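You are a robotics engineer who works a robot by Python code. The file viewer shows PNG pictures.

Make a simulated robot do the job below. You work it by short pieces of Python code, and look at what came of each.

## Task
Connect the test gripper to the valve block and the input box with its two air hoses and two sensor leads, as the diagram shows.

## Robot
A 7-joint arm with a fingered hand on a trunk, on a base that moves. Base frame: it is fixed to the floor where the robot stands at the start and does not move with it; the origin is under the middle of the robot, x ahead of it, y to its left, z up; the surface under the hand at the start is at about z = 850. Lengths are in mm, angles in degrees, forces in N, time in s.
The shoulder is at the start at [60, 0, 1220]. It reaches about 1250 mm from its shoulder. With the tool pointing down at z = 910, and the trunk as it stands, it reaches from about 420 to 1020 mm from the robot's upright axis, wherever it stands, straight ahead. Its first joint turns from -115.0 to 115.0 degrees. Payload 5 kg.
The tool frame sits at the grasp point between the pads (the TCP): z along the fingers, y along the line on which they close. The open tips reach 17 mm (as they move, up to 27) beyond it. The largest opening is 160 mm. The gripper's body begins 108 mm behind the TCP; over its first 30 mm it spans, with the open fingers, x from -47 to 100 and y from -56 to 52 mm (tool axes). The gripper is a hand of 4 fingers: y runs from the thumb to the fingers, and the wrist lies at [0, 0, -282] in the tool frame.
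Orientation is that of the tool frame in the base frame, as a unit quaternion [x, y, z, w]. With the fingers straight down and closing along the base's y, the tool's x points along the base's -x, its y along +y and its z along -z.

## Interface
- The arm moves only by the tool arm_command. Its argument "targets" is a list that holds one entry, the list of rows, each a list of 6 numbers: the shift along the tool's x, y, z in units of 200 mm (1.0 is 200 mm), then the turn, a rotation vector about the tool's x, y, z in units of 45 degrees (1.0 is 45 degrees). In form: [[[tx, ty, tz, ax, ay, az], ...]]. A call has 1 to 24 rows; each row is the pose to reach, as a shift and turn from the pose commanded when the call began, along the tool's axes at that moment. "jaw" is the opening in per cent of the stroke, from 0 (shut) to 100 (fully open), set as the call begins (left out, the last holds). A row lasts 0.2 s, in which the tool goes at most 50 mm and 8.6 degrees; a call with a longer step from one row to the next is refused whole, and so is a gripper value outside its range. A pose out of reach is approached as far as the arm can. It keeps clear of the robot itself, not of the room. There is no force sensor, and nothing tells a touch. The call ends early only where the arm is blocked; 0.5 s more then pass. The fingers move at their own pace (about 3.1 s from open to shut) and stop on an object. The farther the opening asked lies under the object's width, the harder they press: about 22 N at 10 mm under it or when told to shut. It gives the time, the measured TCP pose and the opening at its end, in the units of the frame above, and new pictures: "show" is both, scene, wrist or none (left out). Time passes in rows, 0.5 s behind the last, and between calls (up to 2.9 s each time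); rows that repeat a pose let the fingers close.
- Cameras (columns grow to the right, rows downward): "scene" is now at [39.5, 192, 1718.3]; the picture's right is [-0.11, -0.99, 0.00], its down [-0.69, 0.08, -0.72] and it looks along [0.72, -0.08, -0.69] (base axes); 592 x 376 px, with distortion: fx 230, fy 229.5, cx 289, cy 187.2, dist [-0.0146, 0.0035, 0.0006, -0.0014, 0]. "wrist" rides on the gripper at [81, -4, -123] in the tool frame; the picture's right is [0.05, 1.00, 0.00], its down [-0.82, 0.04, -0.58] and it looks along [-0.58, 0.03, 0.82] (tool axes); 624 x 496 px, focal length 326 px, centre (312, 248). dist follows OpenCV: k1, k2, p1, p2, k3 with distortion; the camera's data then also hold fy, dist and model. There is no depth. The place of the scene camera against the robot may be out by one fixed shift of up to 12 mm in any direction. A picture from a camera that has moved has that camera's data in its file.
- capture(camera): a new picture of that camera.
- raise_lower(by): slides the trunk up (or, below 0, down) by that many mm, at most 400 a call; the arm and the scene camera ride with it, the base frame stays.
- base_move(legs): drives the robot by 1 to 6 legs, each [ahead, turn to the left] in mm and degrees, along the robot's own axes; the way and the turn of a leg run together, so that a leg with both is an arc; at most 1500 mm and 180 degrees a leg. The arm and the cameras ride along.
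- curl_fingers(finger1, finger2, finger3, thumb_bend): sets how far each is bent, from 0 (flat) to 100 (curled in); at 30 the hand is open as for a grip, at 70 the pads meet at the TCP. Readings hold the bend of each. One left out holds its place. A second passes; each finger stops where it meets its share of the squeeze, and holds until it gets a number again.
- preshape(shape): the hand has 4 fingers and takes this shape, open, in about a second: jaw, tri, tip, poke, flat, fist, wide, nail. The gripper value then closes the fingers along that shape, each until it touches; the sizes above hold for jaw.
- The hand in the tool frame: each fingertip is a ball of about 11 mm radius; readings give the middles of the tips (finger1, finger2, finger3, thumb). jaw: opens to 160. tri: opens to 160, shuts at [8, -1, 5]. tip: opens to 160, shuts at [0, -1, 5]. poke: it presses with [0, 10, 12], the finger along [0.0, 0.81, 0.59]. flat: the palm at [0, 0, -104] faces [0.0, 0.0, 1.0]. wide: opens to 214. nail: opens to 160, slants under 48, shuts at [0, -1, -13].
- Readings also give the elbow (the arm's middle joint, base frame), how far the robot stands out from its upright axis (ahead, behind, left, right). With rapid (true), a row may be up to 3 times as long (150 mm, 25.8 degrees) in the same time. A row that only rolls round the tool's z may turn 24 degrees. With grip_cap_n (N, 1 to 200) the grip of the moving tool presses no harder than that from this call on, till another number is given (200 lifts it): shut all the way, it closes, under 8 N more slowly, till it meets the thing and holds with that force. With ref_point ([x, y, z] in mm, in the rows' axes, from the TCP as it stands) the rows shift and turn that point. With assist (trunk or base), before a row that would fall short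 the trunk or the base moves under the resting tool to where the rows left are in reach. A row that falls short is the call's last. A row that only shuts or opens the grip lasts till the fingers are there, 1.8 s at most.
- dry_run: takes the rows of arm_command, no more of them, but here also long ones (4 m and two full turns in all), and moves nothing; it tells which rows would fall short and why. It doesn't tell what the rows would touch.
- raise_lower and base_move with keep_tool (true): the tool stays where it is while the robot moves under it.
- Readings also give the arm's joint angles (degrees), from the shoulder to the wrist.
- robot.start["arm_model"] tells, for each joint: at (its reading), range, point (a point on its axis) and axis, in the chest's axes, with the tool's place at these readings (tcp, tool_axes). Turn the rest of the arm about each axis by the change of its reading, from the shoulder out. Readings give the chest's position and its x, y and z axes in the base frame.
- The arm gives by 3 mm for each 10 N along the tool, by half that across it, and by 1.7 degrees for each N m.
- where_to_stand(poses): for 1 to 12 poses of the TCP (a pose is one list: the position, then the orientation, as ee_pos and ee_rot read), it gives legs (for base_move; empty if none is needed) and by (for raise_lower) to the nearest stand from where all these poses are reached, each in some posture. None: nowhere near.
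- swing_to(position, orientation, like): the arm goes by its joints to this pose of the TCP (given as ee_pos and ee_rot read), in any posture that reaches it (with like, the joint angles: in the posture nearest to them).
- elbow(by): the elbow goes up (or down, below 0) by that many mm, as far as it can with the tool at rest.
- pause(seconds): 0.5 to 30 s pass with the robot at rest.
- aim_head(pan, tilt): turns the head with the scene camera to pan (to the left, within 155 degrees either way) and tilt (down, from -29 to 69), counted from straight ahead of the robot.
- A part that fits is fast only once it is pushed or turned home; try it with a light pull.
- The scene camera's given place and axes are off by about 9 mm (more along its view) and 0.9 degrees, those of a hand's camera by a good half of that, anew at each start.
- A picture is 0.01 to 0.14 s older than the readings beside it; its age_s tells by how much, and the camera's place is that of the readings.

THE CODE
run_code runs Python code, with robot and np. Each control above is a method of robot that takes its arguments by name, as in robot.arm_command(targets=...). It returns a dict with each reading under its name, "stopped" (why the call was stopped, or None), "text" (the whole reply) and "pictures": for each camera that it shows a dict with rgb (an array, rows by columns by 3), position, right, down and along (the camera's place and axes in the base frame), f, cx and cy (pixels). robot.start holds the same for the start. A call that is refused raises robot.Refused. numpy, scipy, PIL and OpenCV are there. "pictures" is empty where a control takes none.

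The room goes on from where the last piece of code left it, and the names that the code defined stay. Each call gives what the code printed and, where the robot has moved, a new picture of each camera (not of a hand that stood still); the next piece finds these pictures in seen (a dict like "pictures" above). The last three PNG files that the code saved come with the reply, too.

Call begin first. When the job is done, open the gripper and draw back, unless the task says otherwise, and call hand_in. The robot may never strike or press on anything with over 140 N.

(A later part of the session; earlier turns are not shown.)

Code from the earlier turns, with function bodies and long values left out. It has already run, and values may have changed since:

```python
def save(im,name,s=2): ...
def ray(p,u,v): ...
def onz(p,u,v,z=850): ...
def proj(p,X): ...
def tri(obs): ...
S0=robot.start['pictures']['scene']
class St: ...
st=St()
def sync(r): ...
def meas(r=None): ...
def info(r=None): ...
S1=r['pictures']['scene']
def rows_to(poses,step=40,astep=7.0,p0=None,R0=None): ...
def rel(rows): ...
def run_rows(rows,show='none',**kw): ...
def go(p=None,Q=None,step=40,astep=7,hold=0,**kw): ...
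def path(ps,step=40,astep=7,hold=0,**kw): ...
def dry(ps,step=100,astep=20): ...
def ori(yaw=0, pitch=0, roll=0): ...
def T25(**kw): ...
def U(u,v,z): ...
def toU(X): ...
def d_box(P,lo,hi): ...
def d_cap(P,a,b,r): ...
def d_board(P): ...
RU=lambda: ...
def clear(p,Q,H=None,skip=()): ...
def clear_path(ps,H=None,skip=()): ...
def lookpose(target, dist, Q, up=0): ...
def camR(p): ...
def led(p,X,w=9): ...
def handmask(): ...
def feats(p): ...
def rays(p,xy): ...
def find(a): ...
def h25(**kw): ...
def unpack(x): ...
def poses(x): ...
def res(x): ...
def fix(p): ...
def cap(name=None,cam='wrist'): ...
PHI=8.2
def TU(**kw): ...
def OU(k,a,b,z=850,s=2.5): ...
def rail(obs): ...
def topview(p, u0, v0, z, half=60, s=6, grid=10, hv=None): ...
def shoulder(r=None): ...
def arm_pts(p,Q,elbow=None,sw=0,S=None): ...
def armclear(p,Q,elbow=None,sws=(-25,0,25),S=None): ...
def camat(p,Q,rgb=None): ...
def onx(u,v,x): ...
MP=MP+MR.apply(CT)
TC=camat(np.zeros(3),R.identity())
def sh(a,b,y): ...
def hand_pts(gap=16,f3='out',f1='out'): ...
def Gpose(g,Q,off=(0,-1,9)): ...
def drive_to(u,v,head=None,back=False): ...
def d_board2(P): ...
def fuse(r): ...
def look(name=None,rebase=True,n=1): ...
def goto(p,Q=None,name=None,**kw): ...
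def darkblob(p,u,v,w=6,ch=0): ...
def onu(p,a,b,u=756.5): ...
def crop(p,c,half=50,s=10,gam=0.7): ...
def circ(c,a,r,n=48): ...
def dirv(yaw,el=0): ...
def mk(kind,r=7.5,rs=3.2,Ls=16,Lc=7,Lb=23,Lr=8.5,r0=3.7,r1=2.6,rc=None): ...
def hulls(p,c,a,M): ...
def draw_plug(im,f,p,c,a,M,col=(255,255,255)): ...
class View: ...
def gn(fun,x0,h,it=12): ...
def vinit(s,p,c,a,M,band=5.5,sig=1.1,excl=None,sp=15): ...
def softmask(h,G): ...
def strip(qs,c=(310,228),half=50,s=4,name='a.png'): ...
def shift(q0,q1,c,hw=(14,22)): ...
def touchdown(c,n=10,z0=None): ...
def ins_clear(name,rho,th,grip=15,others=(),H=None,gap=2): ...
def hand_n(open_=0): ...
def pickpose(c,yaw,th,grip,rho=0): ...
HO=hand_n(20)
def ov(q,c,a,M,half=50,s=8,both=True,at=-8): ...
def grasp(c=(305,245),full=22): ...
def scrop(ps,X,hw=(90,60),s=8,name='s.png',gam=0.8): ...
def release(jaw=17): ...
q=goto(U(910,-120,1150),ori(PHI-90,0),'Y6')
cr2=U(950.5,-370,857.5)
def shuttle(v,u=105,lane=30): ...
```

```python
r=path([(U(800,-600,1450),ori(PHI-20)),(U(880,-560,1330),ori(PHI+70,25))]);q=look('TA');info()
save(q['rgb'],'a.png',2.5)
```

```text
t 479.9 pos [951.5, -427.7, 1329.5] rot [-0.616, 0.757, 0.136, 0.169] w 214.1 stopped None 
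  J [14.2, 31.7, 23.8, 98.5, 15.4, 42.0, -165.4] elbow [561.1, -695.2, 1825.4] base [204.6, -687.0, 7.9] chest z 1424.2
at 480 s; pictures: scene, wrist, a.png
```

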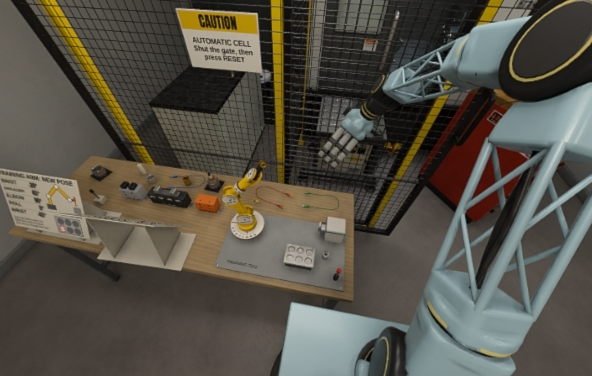

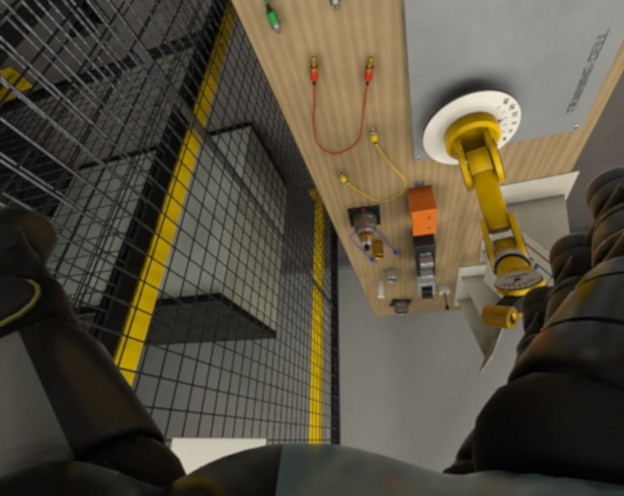

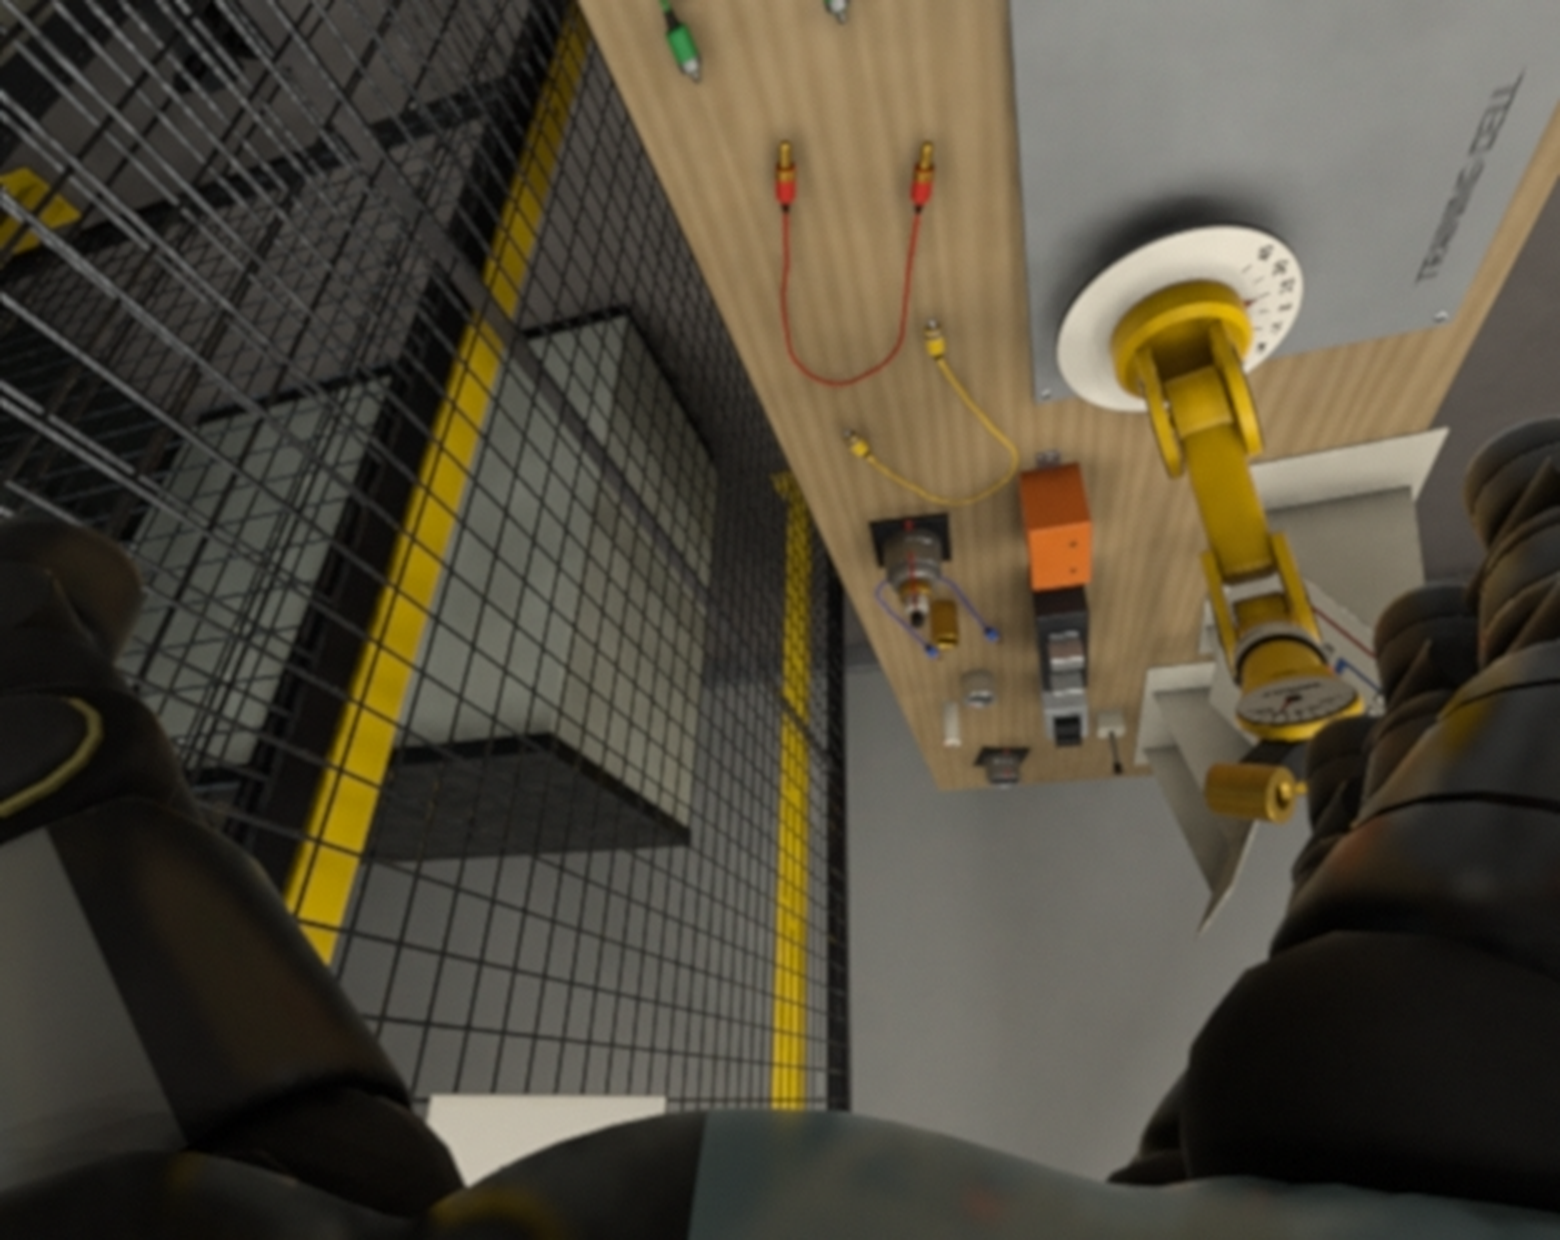

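```python
print('tip',TU(T2=(652,995),TA=(1250,792)),'wrist dial',TU(T2=(585,936),TA=(1298,700)),'ring',TU(T2=(571,778),TA=(1277,655),W1=(388,540)))
print(OU('TA',786,187,857.5),OU('TA',922,187,857.5))
r=robot.preshape(shape='nail');r=go(jaw=17,hold=12,grip_cap_n=8)
p,Q=pickpose(cr2,-104,3,16)
ps=[(U(930,-500,1300),ori(PHI)),(U(950,-450,1200),Q)]
print(clear_path(ps,HO));print(dry(ps+[(p+[0,0,100],Q),(p,Q)]))
path(ps);info();print(armclear(*meas(),np.array(st.r['elbow'])))
go(U(950,-400,1000));info();print(armclear(*meas(),np.array(st.r['elbow'])))
```

```text
tip (array([ 749.51, -283.62, 1291.7 ]), array([ 0.7, -0.4,  1.2,  0.4])) wrist dial (array([ 711.83, -280.56, 1254.18]), array([ 5.9, -3.4,  9.8,  3.6])) ring (array([ 697.09, -197.87, 1189.93]), array([ 1.9, -3.3,  2. ,  2. , -3.6,  0.8]))
[ 954.51 -351.61  857.5 ] [ 862.72 -324.2   857.5 ]
(119.6, 'tarm')
every row is in reach
fingertips at the last pose, as now bent (base frame): [[1122.0, -198.0, 860.0], [1019.0, -218.0, 859.0], [1116.0, -258.0, 864.0], [968.0, -213.0, 862.0]]
t 492.3 pos [1003.8, -311.2, 1199.3] rot [0.741, 0.671, -0.023, 0.018] w 28.9 stopped None 
  J [-35.3, 56.1, -29.9, 69.9, 24.7, 62.3, 18.5] elbow [599.5, -397.9, 1670.1] base [204.6, -687.0, 7.9] chest z 1424.5
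[(213, 'tarm')]
t 494.0 pos [999.2, -262.6, 1000.8] rot [0.74, 0.672, -0.023, 0.018] w 28.9 stopped None 
  J [-35.3, 72.4, -26.3, 62.2, 28.6, 53.5, 21.5] elbow [632.3, -359.3, 1538.4] base [204.6, -687.0, 7.9] chest z 1424.4
[(72, 'tarm')]
at 494 s; pictures: scene, wrist
```

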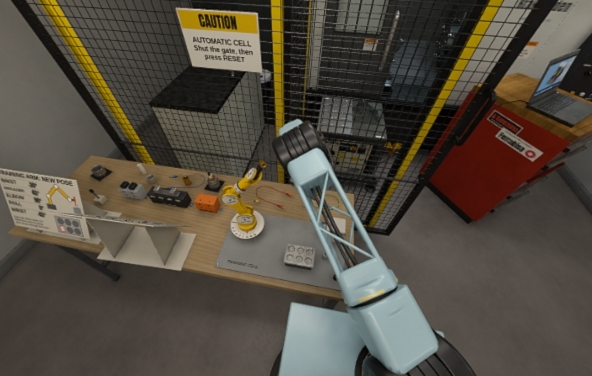

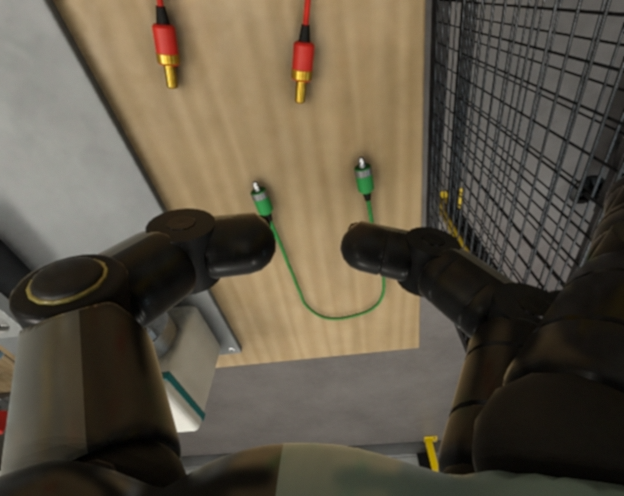

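```python
q=look('R0')
r=robot.elbow(by=60);st.r=r;info();print(armclear(*meas(),np.array(st.r['elbow'])))
MH=mk('hose',7.6,3.5,15,7,24,10,4,2.7)
cr2=U(951.5,-364,857.5)
save(np.hstack([ov(q,cr2,dirv(-104),MH,50,8)]),'a.png',1)
```

```text
t 495.5 pos [999.3, -263.1, 1000.9] rot [0.74, 0.672, -0.022, 0.017] w 28.9 stopped None 
  J [-28.9, 70.2, -12.9, 62.5, 12.5, 50.7, 29.7] elbow [659.9, -396.8, 1556.0] base [204.6, -687.0, 7.9] chest z 1423.5
[(90, 'tarm')]
at 496 s; pictures: scene, wrist, a.png
```

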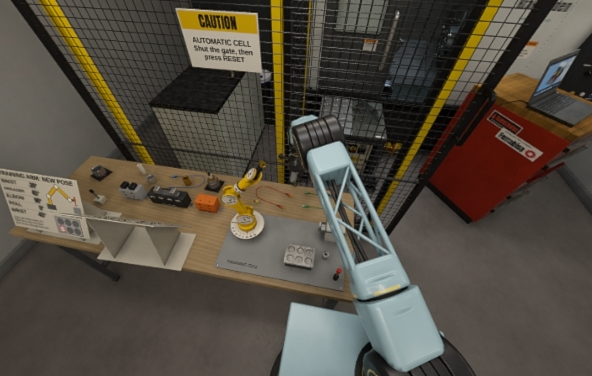

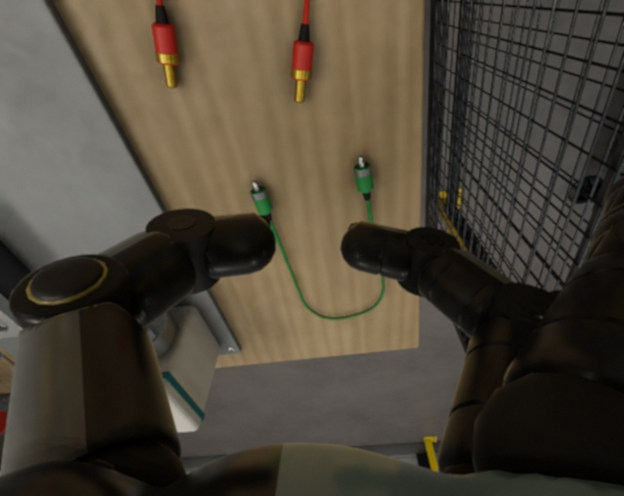

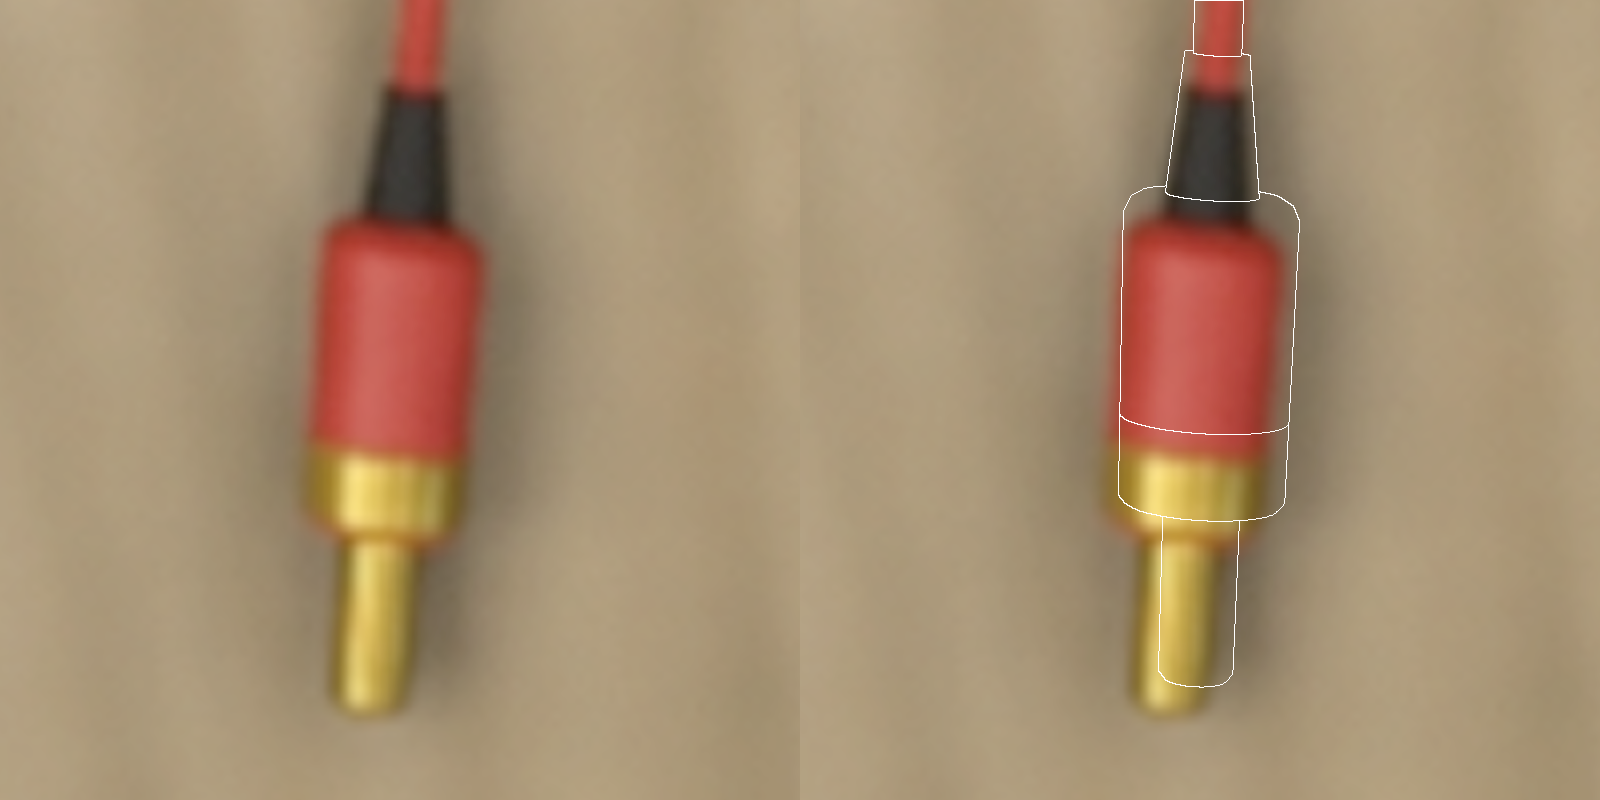

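```python
MH=mk('hose',7.2,3.5,15,7,24,10,3.8,2.6)
MH['segs'][0]=([(0,3.5),(13.6,3.5),(14.5,3.1),(15,2.3)],0)
def fit_table(q,c,yaw,M,z=857.6,reps=2):
    x=np.r_[toU(c)[:2],yaw]
    for i in range(reps):
        V=View(q,U(x[0],x[1],z),dirv(x[2]),M,band=5)
        x,f=gn(lambda x:V.res(U(x[0],x[1],z),dirv(x[2]),M),x,[.15,.15,.5],10)
    return U(x[0],x[1],z),x[2]
c,yw=fit_table(q,U(949.5,-365.5,857.5),-106,MH);print(toU(c),yw);im1=ov(q,c,dirv(yw),MH)
p,Q=pickpose(c,yw,3,16)
go(p+[0,0,70],Q);r=robot.elbow(by=40);st.r=r;print(armclear(*meas(),np.array(st.r['elbow'])))
q=goto(p+[0,0,18],Q,'R1');print(armclear(*meas(),np.array(st.r['elbow'])));info()
c,yw=fit_table(q,c,yw,MH);print(toU(c),yw)
save(np.vstack([im1,ov(q,c,dirv(yw),MH)]),'a.png',.8)
```

```text
[ 948.92 -365.92  857.6 ] -107.66270548437812
[(29, 'tarm')]
[(30, 'tarm')]
t 499.4 pos [996.4, -210.7, 867.1] rot [0.764, 0.645, -0.019, 0.015] w 28.9 stopped None 
  J [-30.2, 86.4, -12.8, 45.0, 14.0, 51.7, 38.0] elbow [665.9, -378.9, 1413.1] base [204.6, -687.0, 7.9] chest z 1424.1
[ 949.93 -365.96  857.6 ] -106.70951830545444
at 499 s; pictures: scene, wrist, a.png
```

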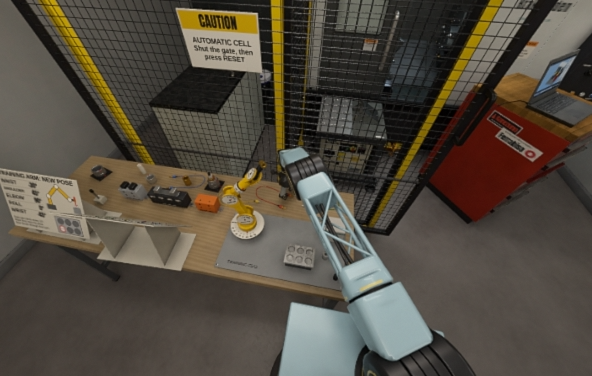

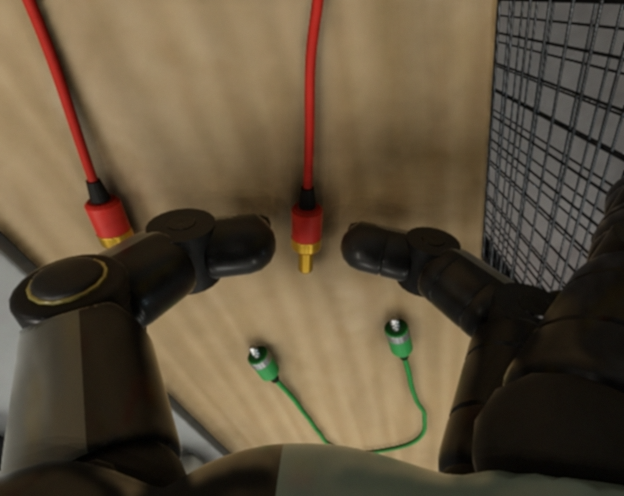

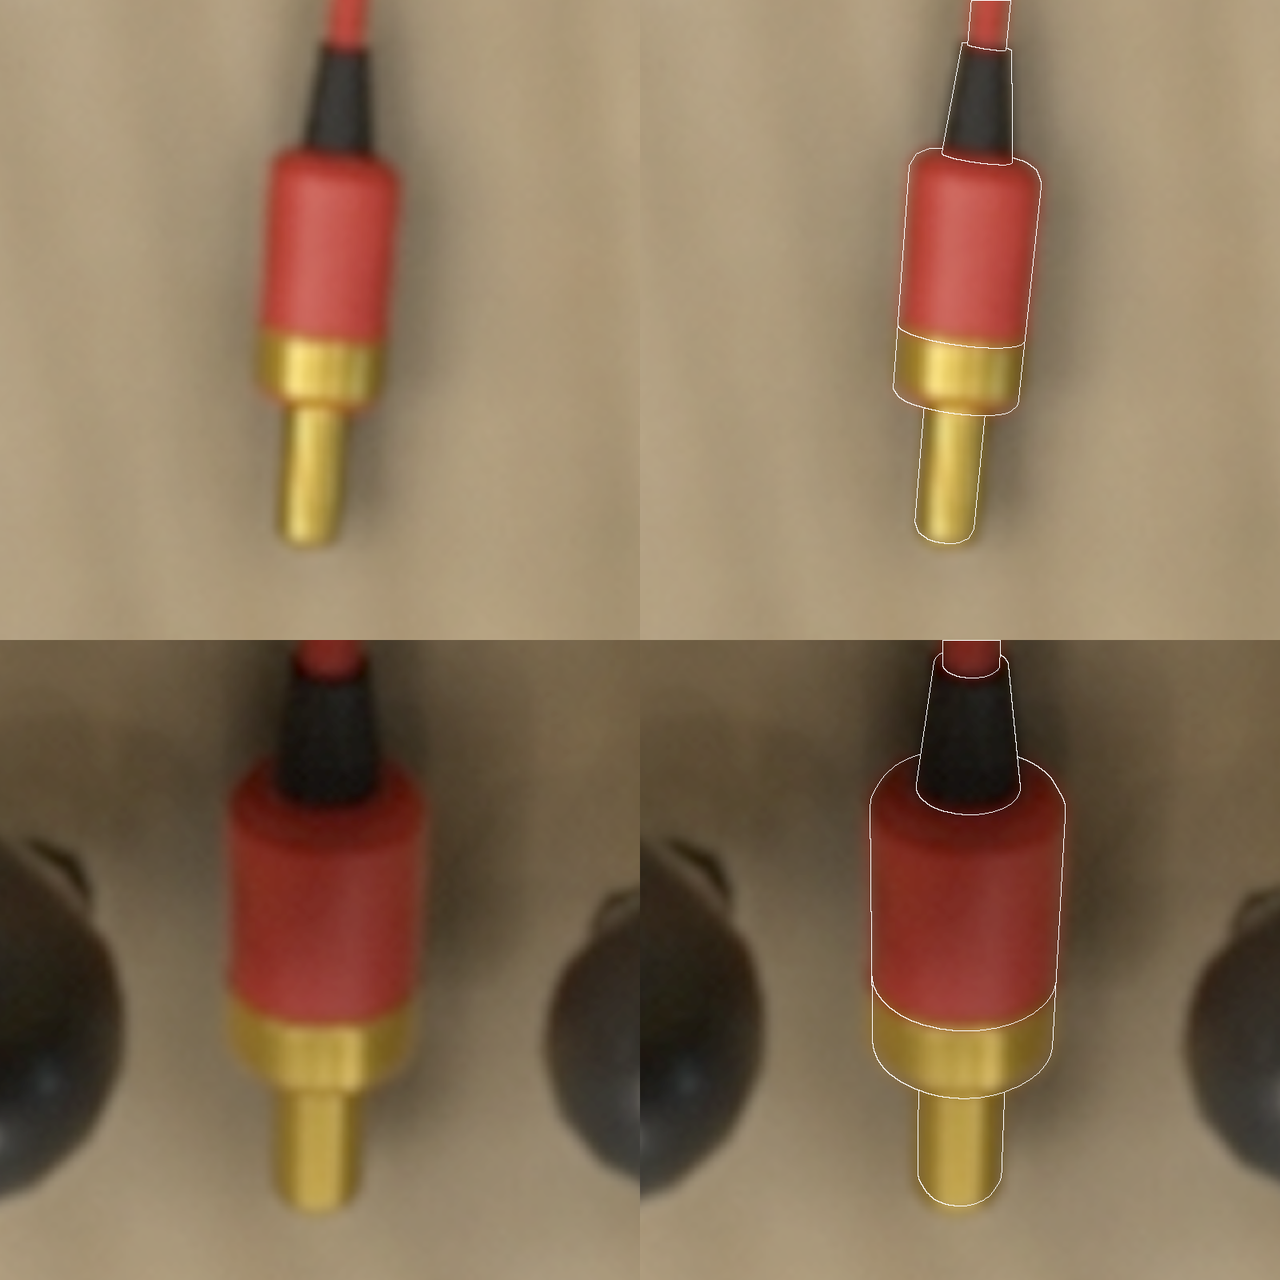

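```python
def finger_excl(X,Y,m=2.5):
    out=np.zeros(X.shape,bool)
    for c_,r_ in(([0,13,-12.2],11),([0,-18,-14.4],13),([0,22,-14],11),([0,-27,-16],13)):
        u_,v_=proj(TC,c_)[0];rp=r_*325.7/np.linalg.norm(np.array(c_)-MP)
        out|=np.hypot(X-u_,Y-v_)<rp+m
    return out
def hand_axis(yaw,pit): # plug axis in tool frame; pit = hand pitch-back against the plug
    return np.array([-np.cos(np.radians(pit))*np.cos(np.radians(yaw)),np.sin(np.radians(yaw)),np.sin(np.radians(pit))*np.cos(np.radians(yaw))])
def inhand_pose(x): # x: grip distance behind shoulder, y, z at x=0, yaw, pitch
    a=hand_axis(x[3],x[4]);return np.array([0,x[1],x[2]])+a*x[0],a
def fit_hand(q,M,x0,zs=.4,ps=3.,excl=finger_excl,reps=2,sg=60):
    T=dict(TC);T['rgb']=q['rgb'];x=np.array(x0,float)
    for i in range(reps):
        V=View(T,*inhand_pose(x),M,band=5,excl=excl)
        x,f=gn(lambda x:np.r_[V.res(*inhand_pose(x),M),sg**.5*(x[2]-x0[2])/zs,sg**.5*(x[4]-x0[4])/ps],x,[.15,.15,.15,.5,.5],10)
    return x
def ovh(q,x,M,**kw):
    T=dict(TC);T['rgb']=q['rgb'];return ov(T,*inhand_pose(x),M,**kw)
def table_to_hand(q,c,yw):
    p_,Q_=q['ee'];ct=Q_.inv().apply(c-p_);a=Q_.inv().apply(dirv(yw));s=ct[0]/a[0];g=ct-a*s
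    return np.array([s,g[1],g[2],np.degrees(np.arcsin(a[1])),np.degrees(np.arctan2(a[2],-a[0]))])
def down_and_fit(c,yw,M,th,grip):
    p,Q=pickpose(c,yw,th,grip)
    q=goto(p+[0,0,5],Q);c,yw=fit_table(q,c,yw,M,reps=1);x=table_to_hand(q,c,yw)
    p2,Q2=pickpose(c,yw,th,grip);d=p2+[0,0,5]-q['ee'][0];print('corr',toU(d),toU(c),yw)
    go(st.p+d,Q2*q['ee'][1].inv()*st.R)
    q=touchdown(proj(q,c-dirv(yw)*8)[0],8)
    c,yw=fit_table(q,c,yw,M,reps=1);x=table_to_hand(q,c,yw);print('before closing',x);return x,q
x0,q=down_and_fit(c,yw,MH,3,16);print(armclear(*meas(),np.array(st.r['elbow'])))
GR=grasp()
xs=[fit_hand(q,MH,x0) for q in GR];print(np.array(xs))
save(np.hstack([ovh(q,x,MH,both=False,half=52,s=8) for q,x in zip(GR[::3],xs[::3])]),'b.png',1)
```

```text
corr [-0.32  0.87  2.1 ] [ 949.16 -365.53  857.6 ] -106.76196104120005
   855.0 853.7 [-0.05  0.92] [  0.5  23.5 -11.8  -0.5 -26.4 -14.5]
   854.0 853.4 [-0.19  2.19] [  0.5  23.5 -11.8  -0.5 -26.4 -14.5]
   853.0 851.1 [-0.17  2.14] [  0.5  23.5 -11.8  -0.5 -26.4 -14.5]
   852.0 851.6 [-0.93 -0.5 ] [  0.5  23.5 -11.8  -0.5 -26.4 -14.5]
   851.0 851.2 [1.56 1.11] [  0.5  23.5 -11.8  -0.5 -26.4 -14.5]
   850.0 849.0 [-0.12  2.18] [  0.5  23.5 -11.8   0.2 -26.4 -13.6]
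   849.0 848.7 [-0.24  0.91] [  0.5  23.5 -11.8   0.2 -26.4 -13.6]
   848.0 848.6 [-0.39  0.22] [  0.5  23.5 -11.8   0.2 -26.4 -13.6]
before closing [17.36 -0.88 -8.97  0.22  3.03]
[(30, 'tarm')]
10.7 [[29.9, 101.5, 1.7], [1.1, 14.0, -12.3], [-30.1, 106.8, -0.4], [-0.6, -20.5, -14.4]]
6.8 [[29.9, 114.2, -6.2], [-0.2, 13.6, -10.5], [-29.7, 115.5, -7.2], [0.2, -18.9, -13.4]]
[0.0, 73.0, 0.0, 58.0] [[29.7, 125.4, -16.6], [-0.2, 13.6, -10.5], [-30.0, 126.6, -15.3], [0.2, -18.9, -13.4]]
[[17.38 -1.14 -8.72  0.22  2.16]
 [18.28 -2.35 -8.49  0.15  2.08]
 [18.07 -2.4  -8.6   0.32  2.04]
 [16.37 -1.35 -8.39  3.3   4.76]]
at 524 s; pictures: scene, wrist, a.png, b.png
```

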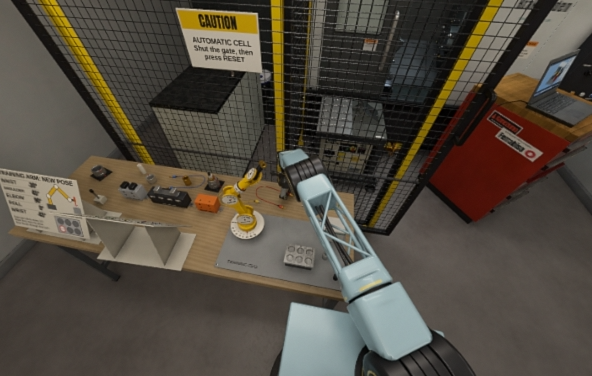

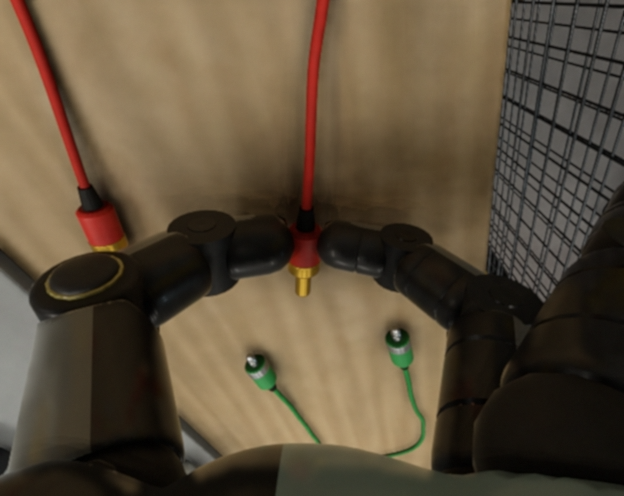

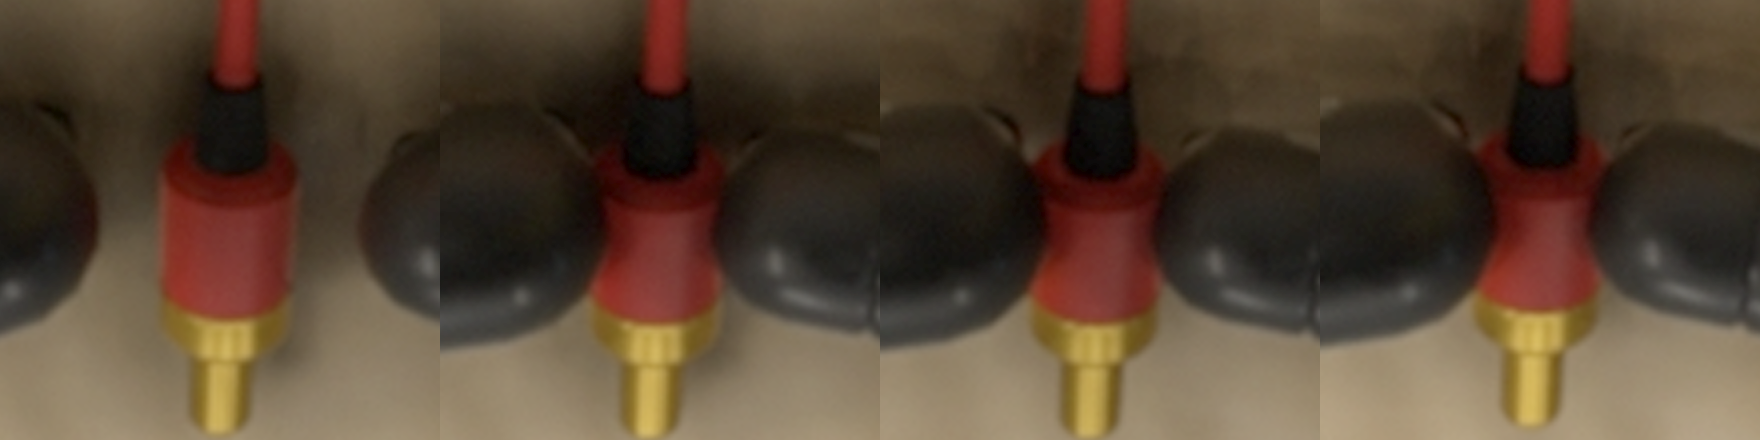

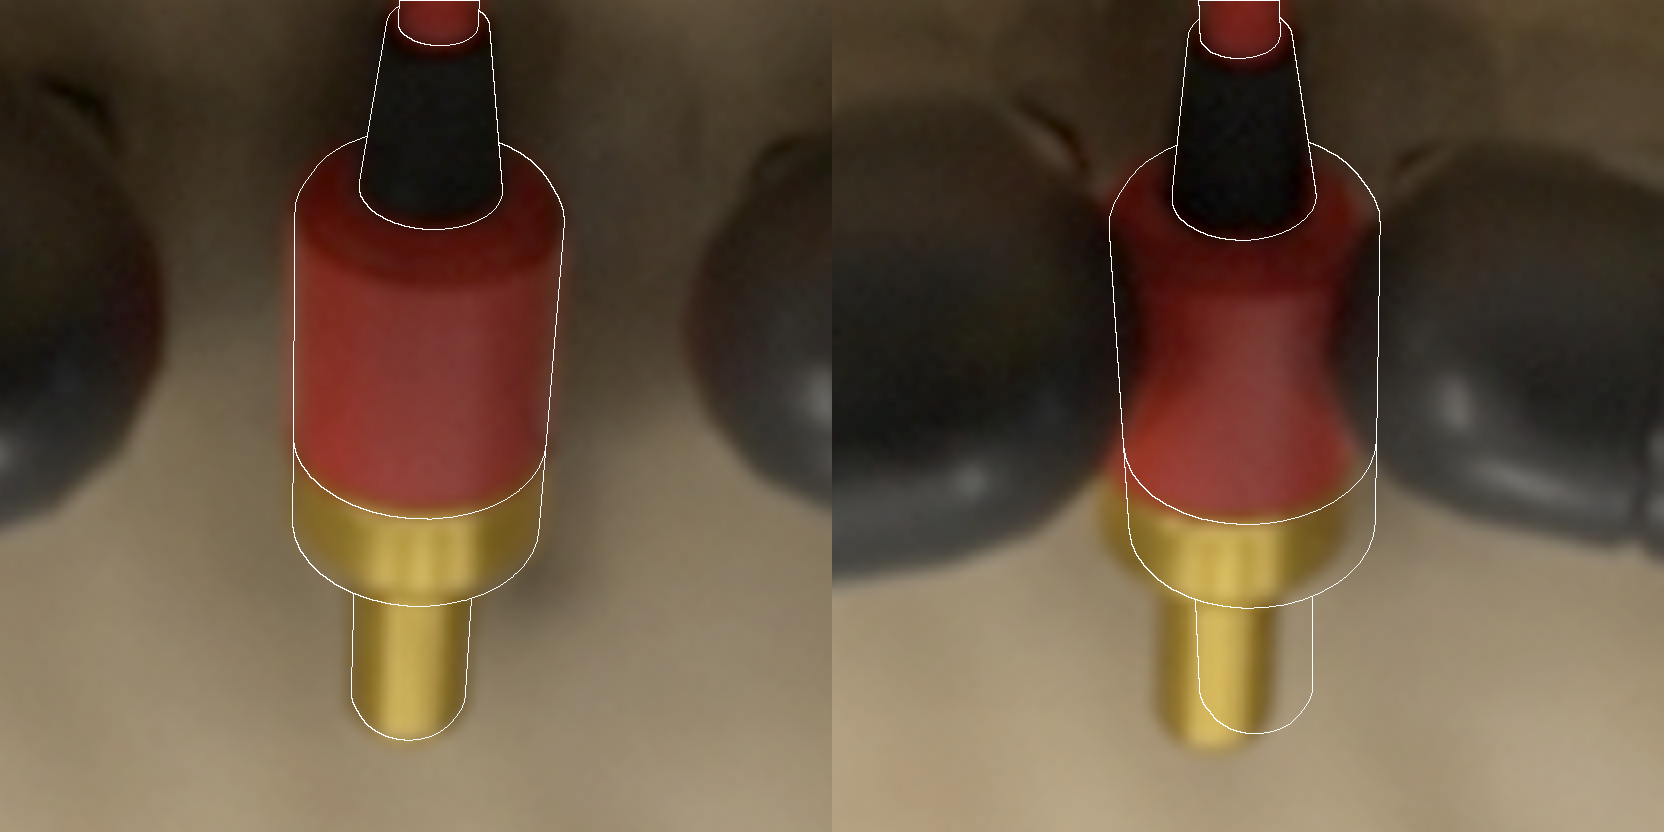

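```python
CM=np.array([[.15,.2,.1],[1,-1,0],[0,1,-1]]).T
def vinit2(s,*a,**k):
    vinit(s,*a,**k);s.I=s.I@CM
View.__init__=vinit2
xs=[fit_hand(q,MH,x0) for q in GR];print(np.array(xs));XH=xs[-1]
im=ovh(GR[-1],XH,MH,half=52,s=7)
go(U(955,-335,980),step=12);q1=look(rebase=False)
go(U(940,-340,1120),step=15);q2=look(rebase=False);print(armclear(*meas(),np.array(st.r['elbow'])))
save(im,'b.png',1);save(np.hstack([q1['rgb'],q2['rgb']]),'a.png',1.3)
ps=cap(cam='scene');scrop(ps,U(920,-300,980),s=7)
```

```text
[[17.14 -1.17 -8.83  0.18  2.56]
 [17.89 -2.38 -8.78  0.05  2.47]
 [17.77 -2.38 -8.87  0.21  2.4 ]
 [16.31 -2.18 -8.68  0.02  3.69]]
[(113, 'tarm')]
at 532 s; pictures: scene, wrist, b.png, a.png, s.png
```

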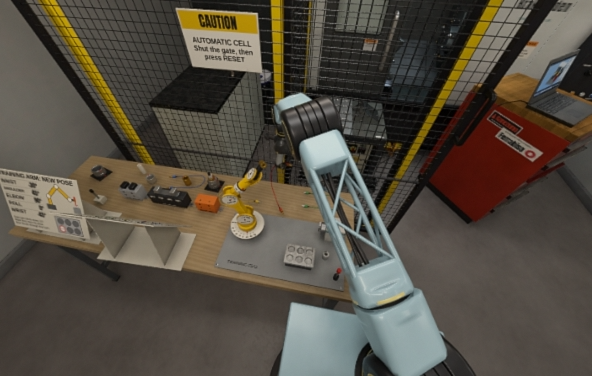

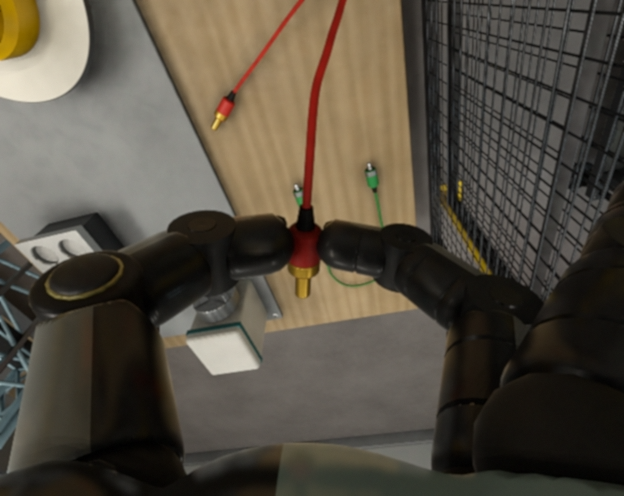

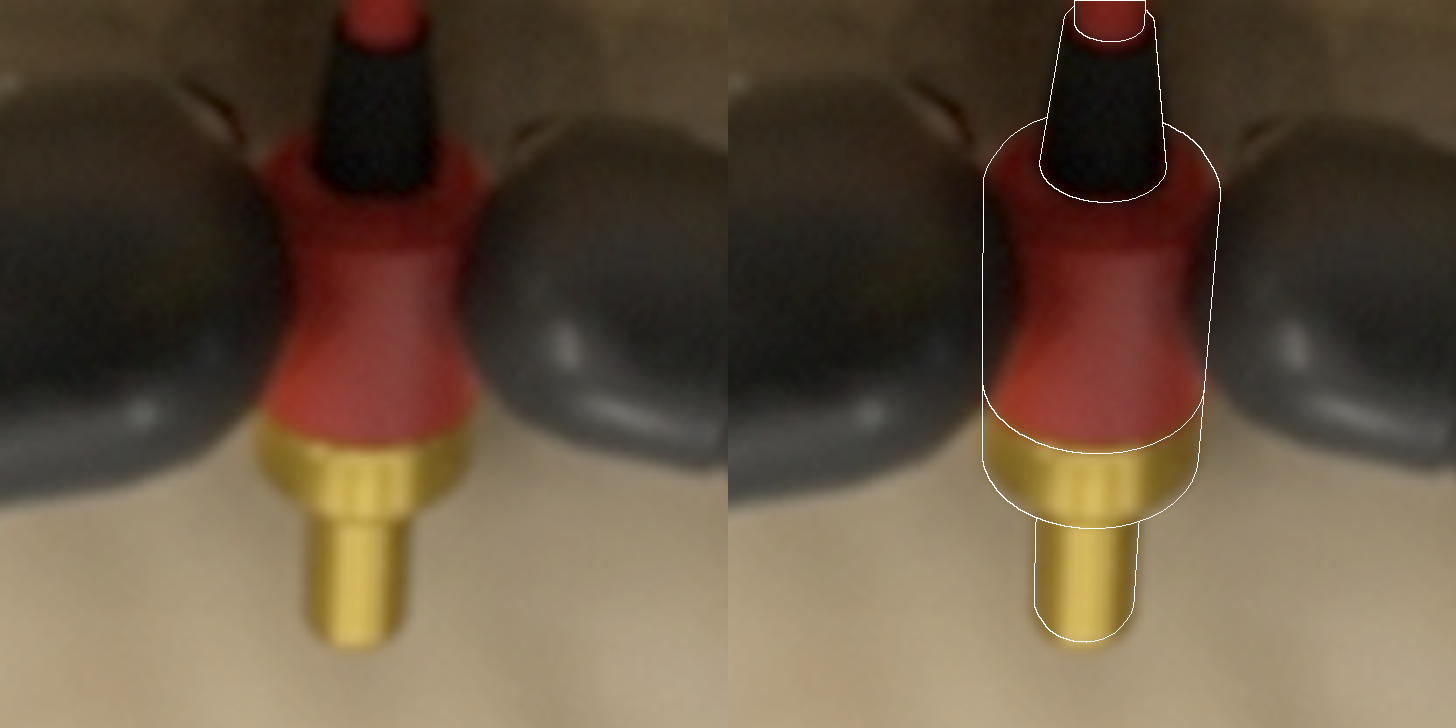

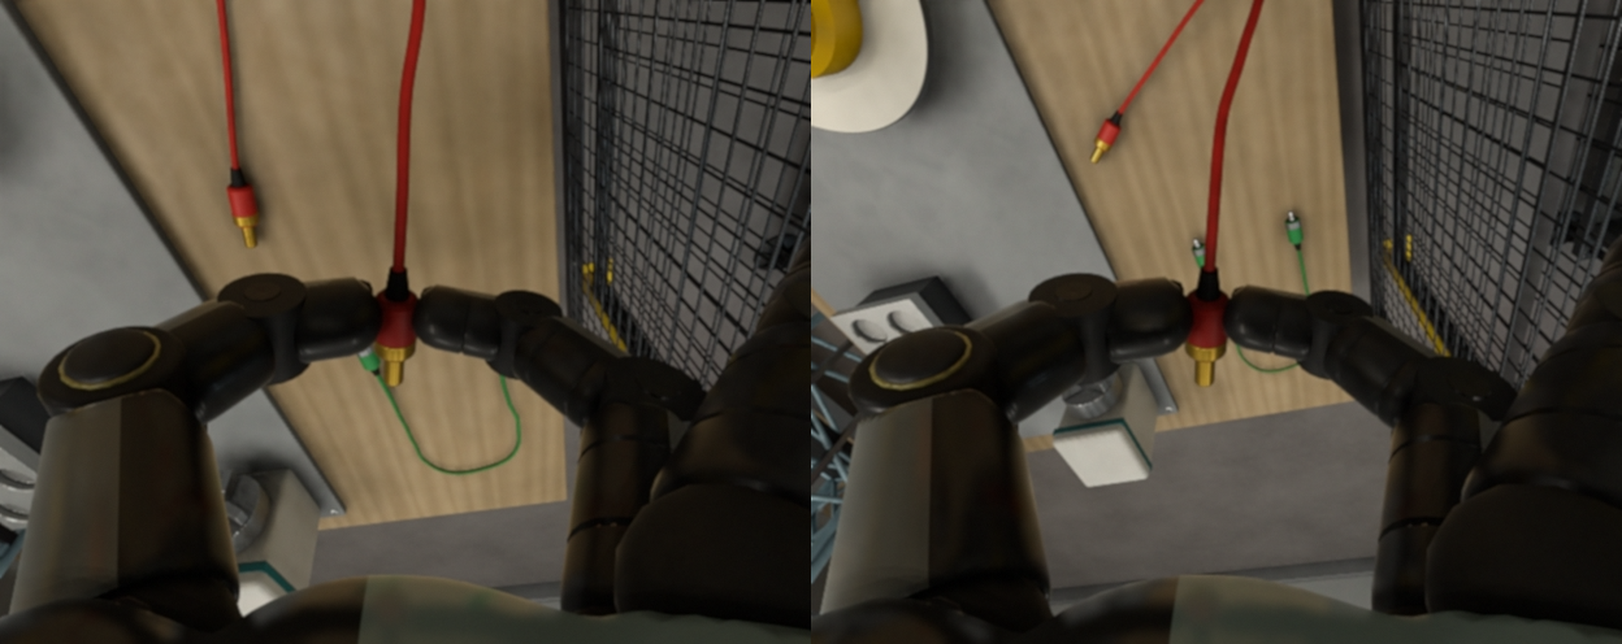

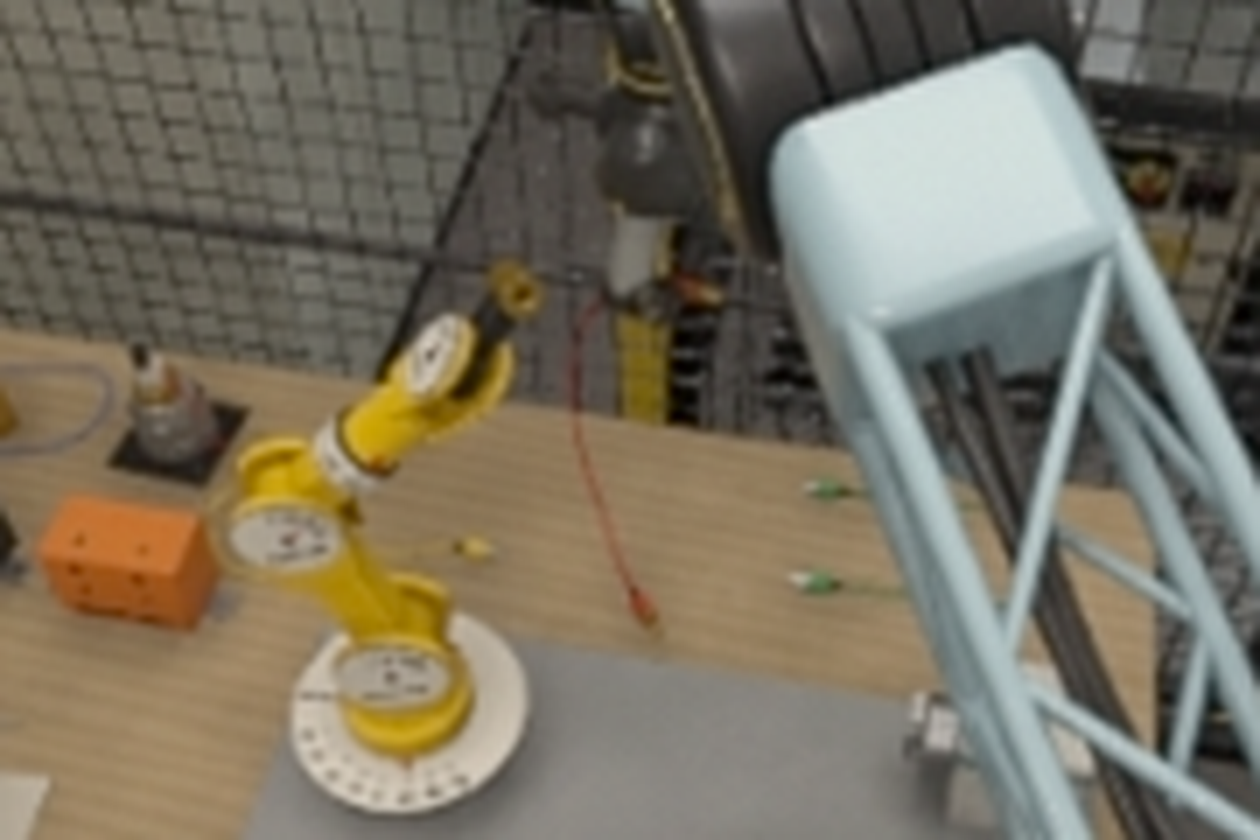

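```python
go(U(905,-350,1260),step=12);go(U(900,-380,1360),step=12,hold=5);q1=look(rebase=False)
ps=cap(cam='scene');scrop(ps,U(900,-350,1150),hw=(90,80),s=5,name='s1.png')
go(U(860,-500,1500),step=15);go(U(620,-680,1720),ori(PHI-90,3),step=18,hold=5);info()
q2=look(rebase=False);XH=fit_hand(q2,MH,XH);print(XH)
r=robot.aim_head(pan=-10,tilt=35);ps=r['pictures']['scene'];scrop(ps,st.p-[0,0,200],hw=(110,130),s=4,name='s2.png')
```

```text
t 552.4 pos [707.2, -585.2, 1717.3] rot [0.657, 0.754, -0.019, 0.019] w 132.8 stopped None 
  J [-26.5, -5.6, -18.4, 91.3, -4.8, 94.7, 8.1] elbow [267.0, -694.6, 1921.3] base [204.6, -687.0, 7.9] chest z 1420.9
[15.87 -2.56 -8.35  0.38 -7.78]
at 556 s; pictures: scene, wrist, s1.png, s2.png
```

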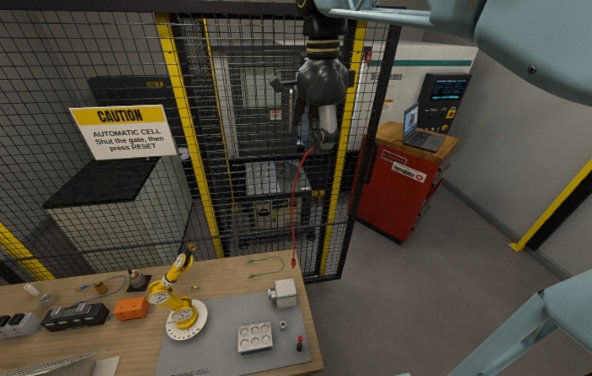

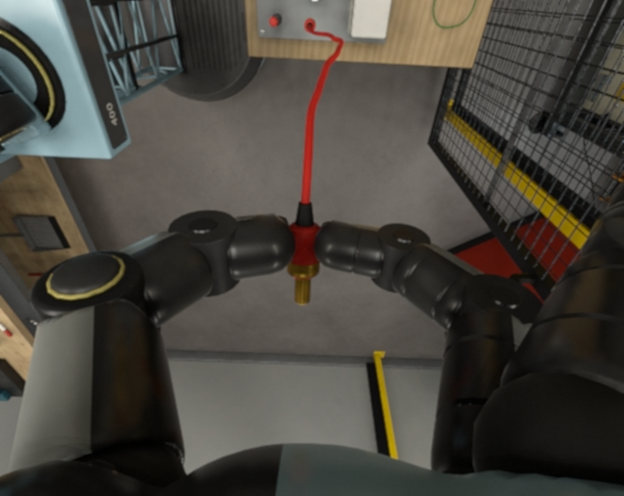

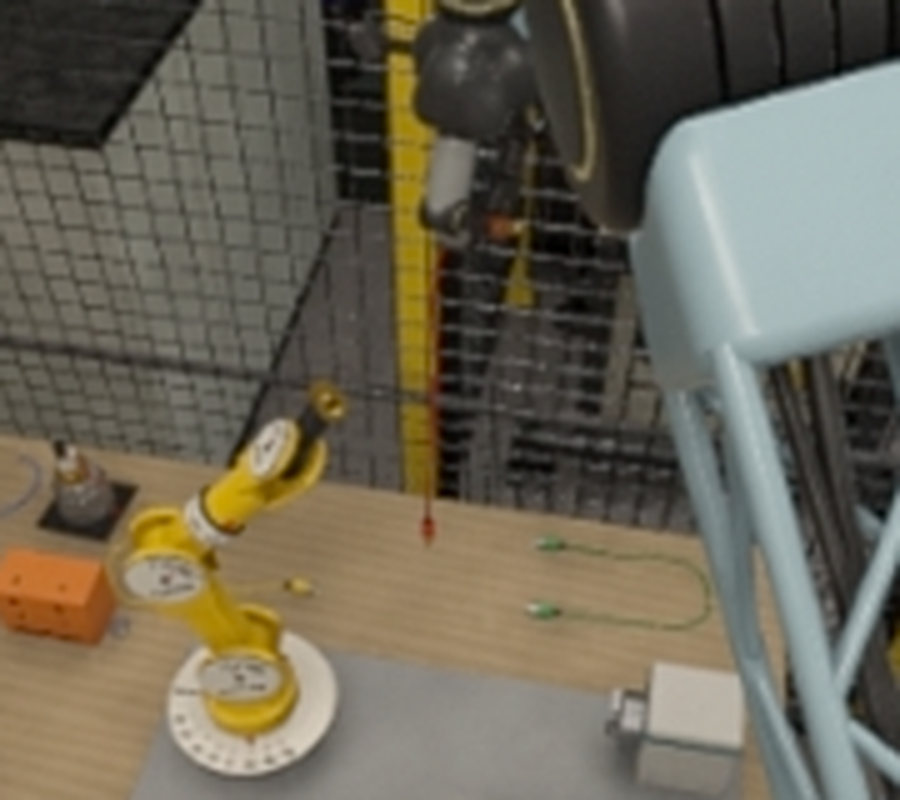

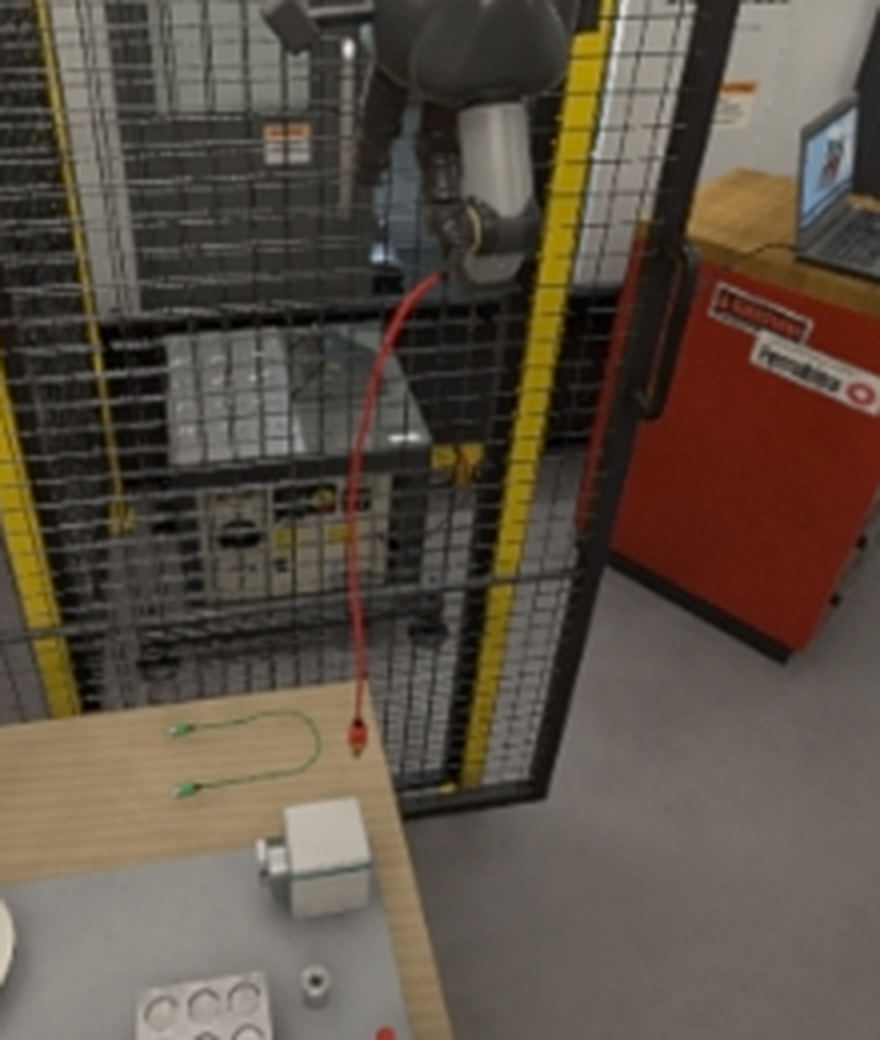

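```python
robot.pause(seconds=5);q=look(rebase=False);XH=fit_hand(q,MH,XH,ps=8);print(XH)
Qc=ori(PHI-90,45);pc=U(620,-760,1750);print(dry([(pc,Qc)]))
go(pc,Qc,step=15,astep=4,hold=4);q=look();XH=fit_hand(q,MH,XH,ps=8);print(XH)
robot.pause(seconds=10);q=look();XH=fit_hand(q,MH,XH,ps=8);print(XH);info()
save(ovh(q,XH,MH,half=55,s=7),'a.png',1)
```

```text
[ 16.42  -2.55  -7.92   0.46 -10.67]
every row is in reach
fingertips at the last pose, as now bent (base frame): [[838.0, -613.0, 1738.0], [729.0, -653.0, 1756.0], [844.0, -655.0, 1780.0], [699.0, -656.0, 1757.0]]
[ 16.42  -2.56  -7.3    0.71 -11.94]
[ 16.69  -2.57  -6.91   0.69 -12.15]
t 576.0 pos [719.3, -663.2, 1747.8] rot [0.607, 0.697, -0.248, 0.29] w 132.8 stopped None 
  J [-29.1, -3.7, -9.8, 96.1, -43.5, 101.5, 16.0] elbow [275.3, -681.9, 1923.1] base [204.6, -687.0, 7.9] chest z 1420.9
at 576 s; pictures: scene, wrist, a.png
```

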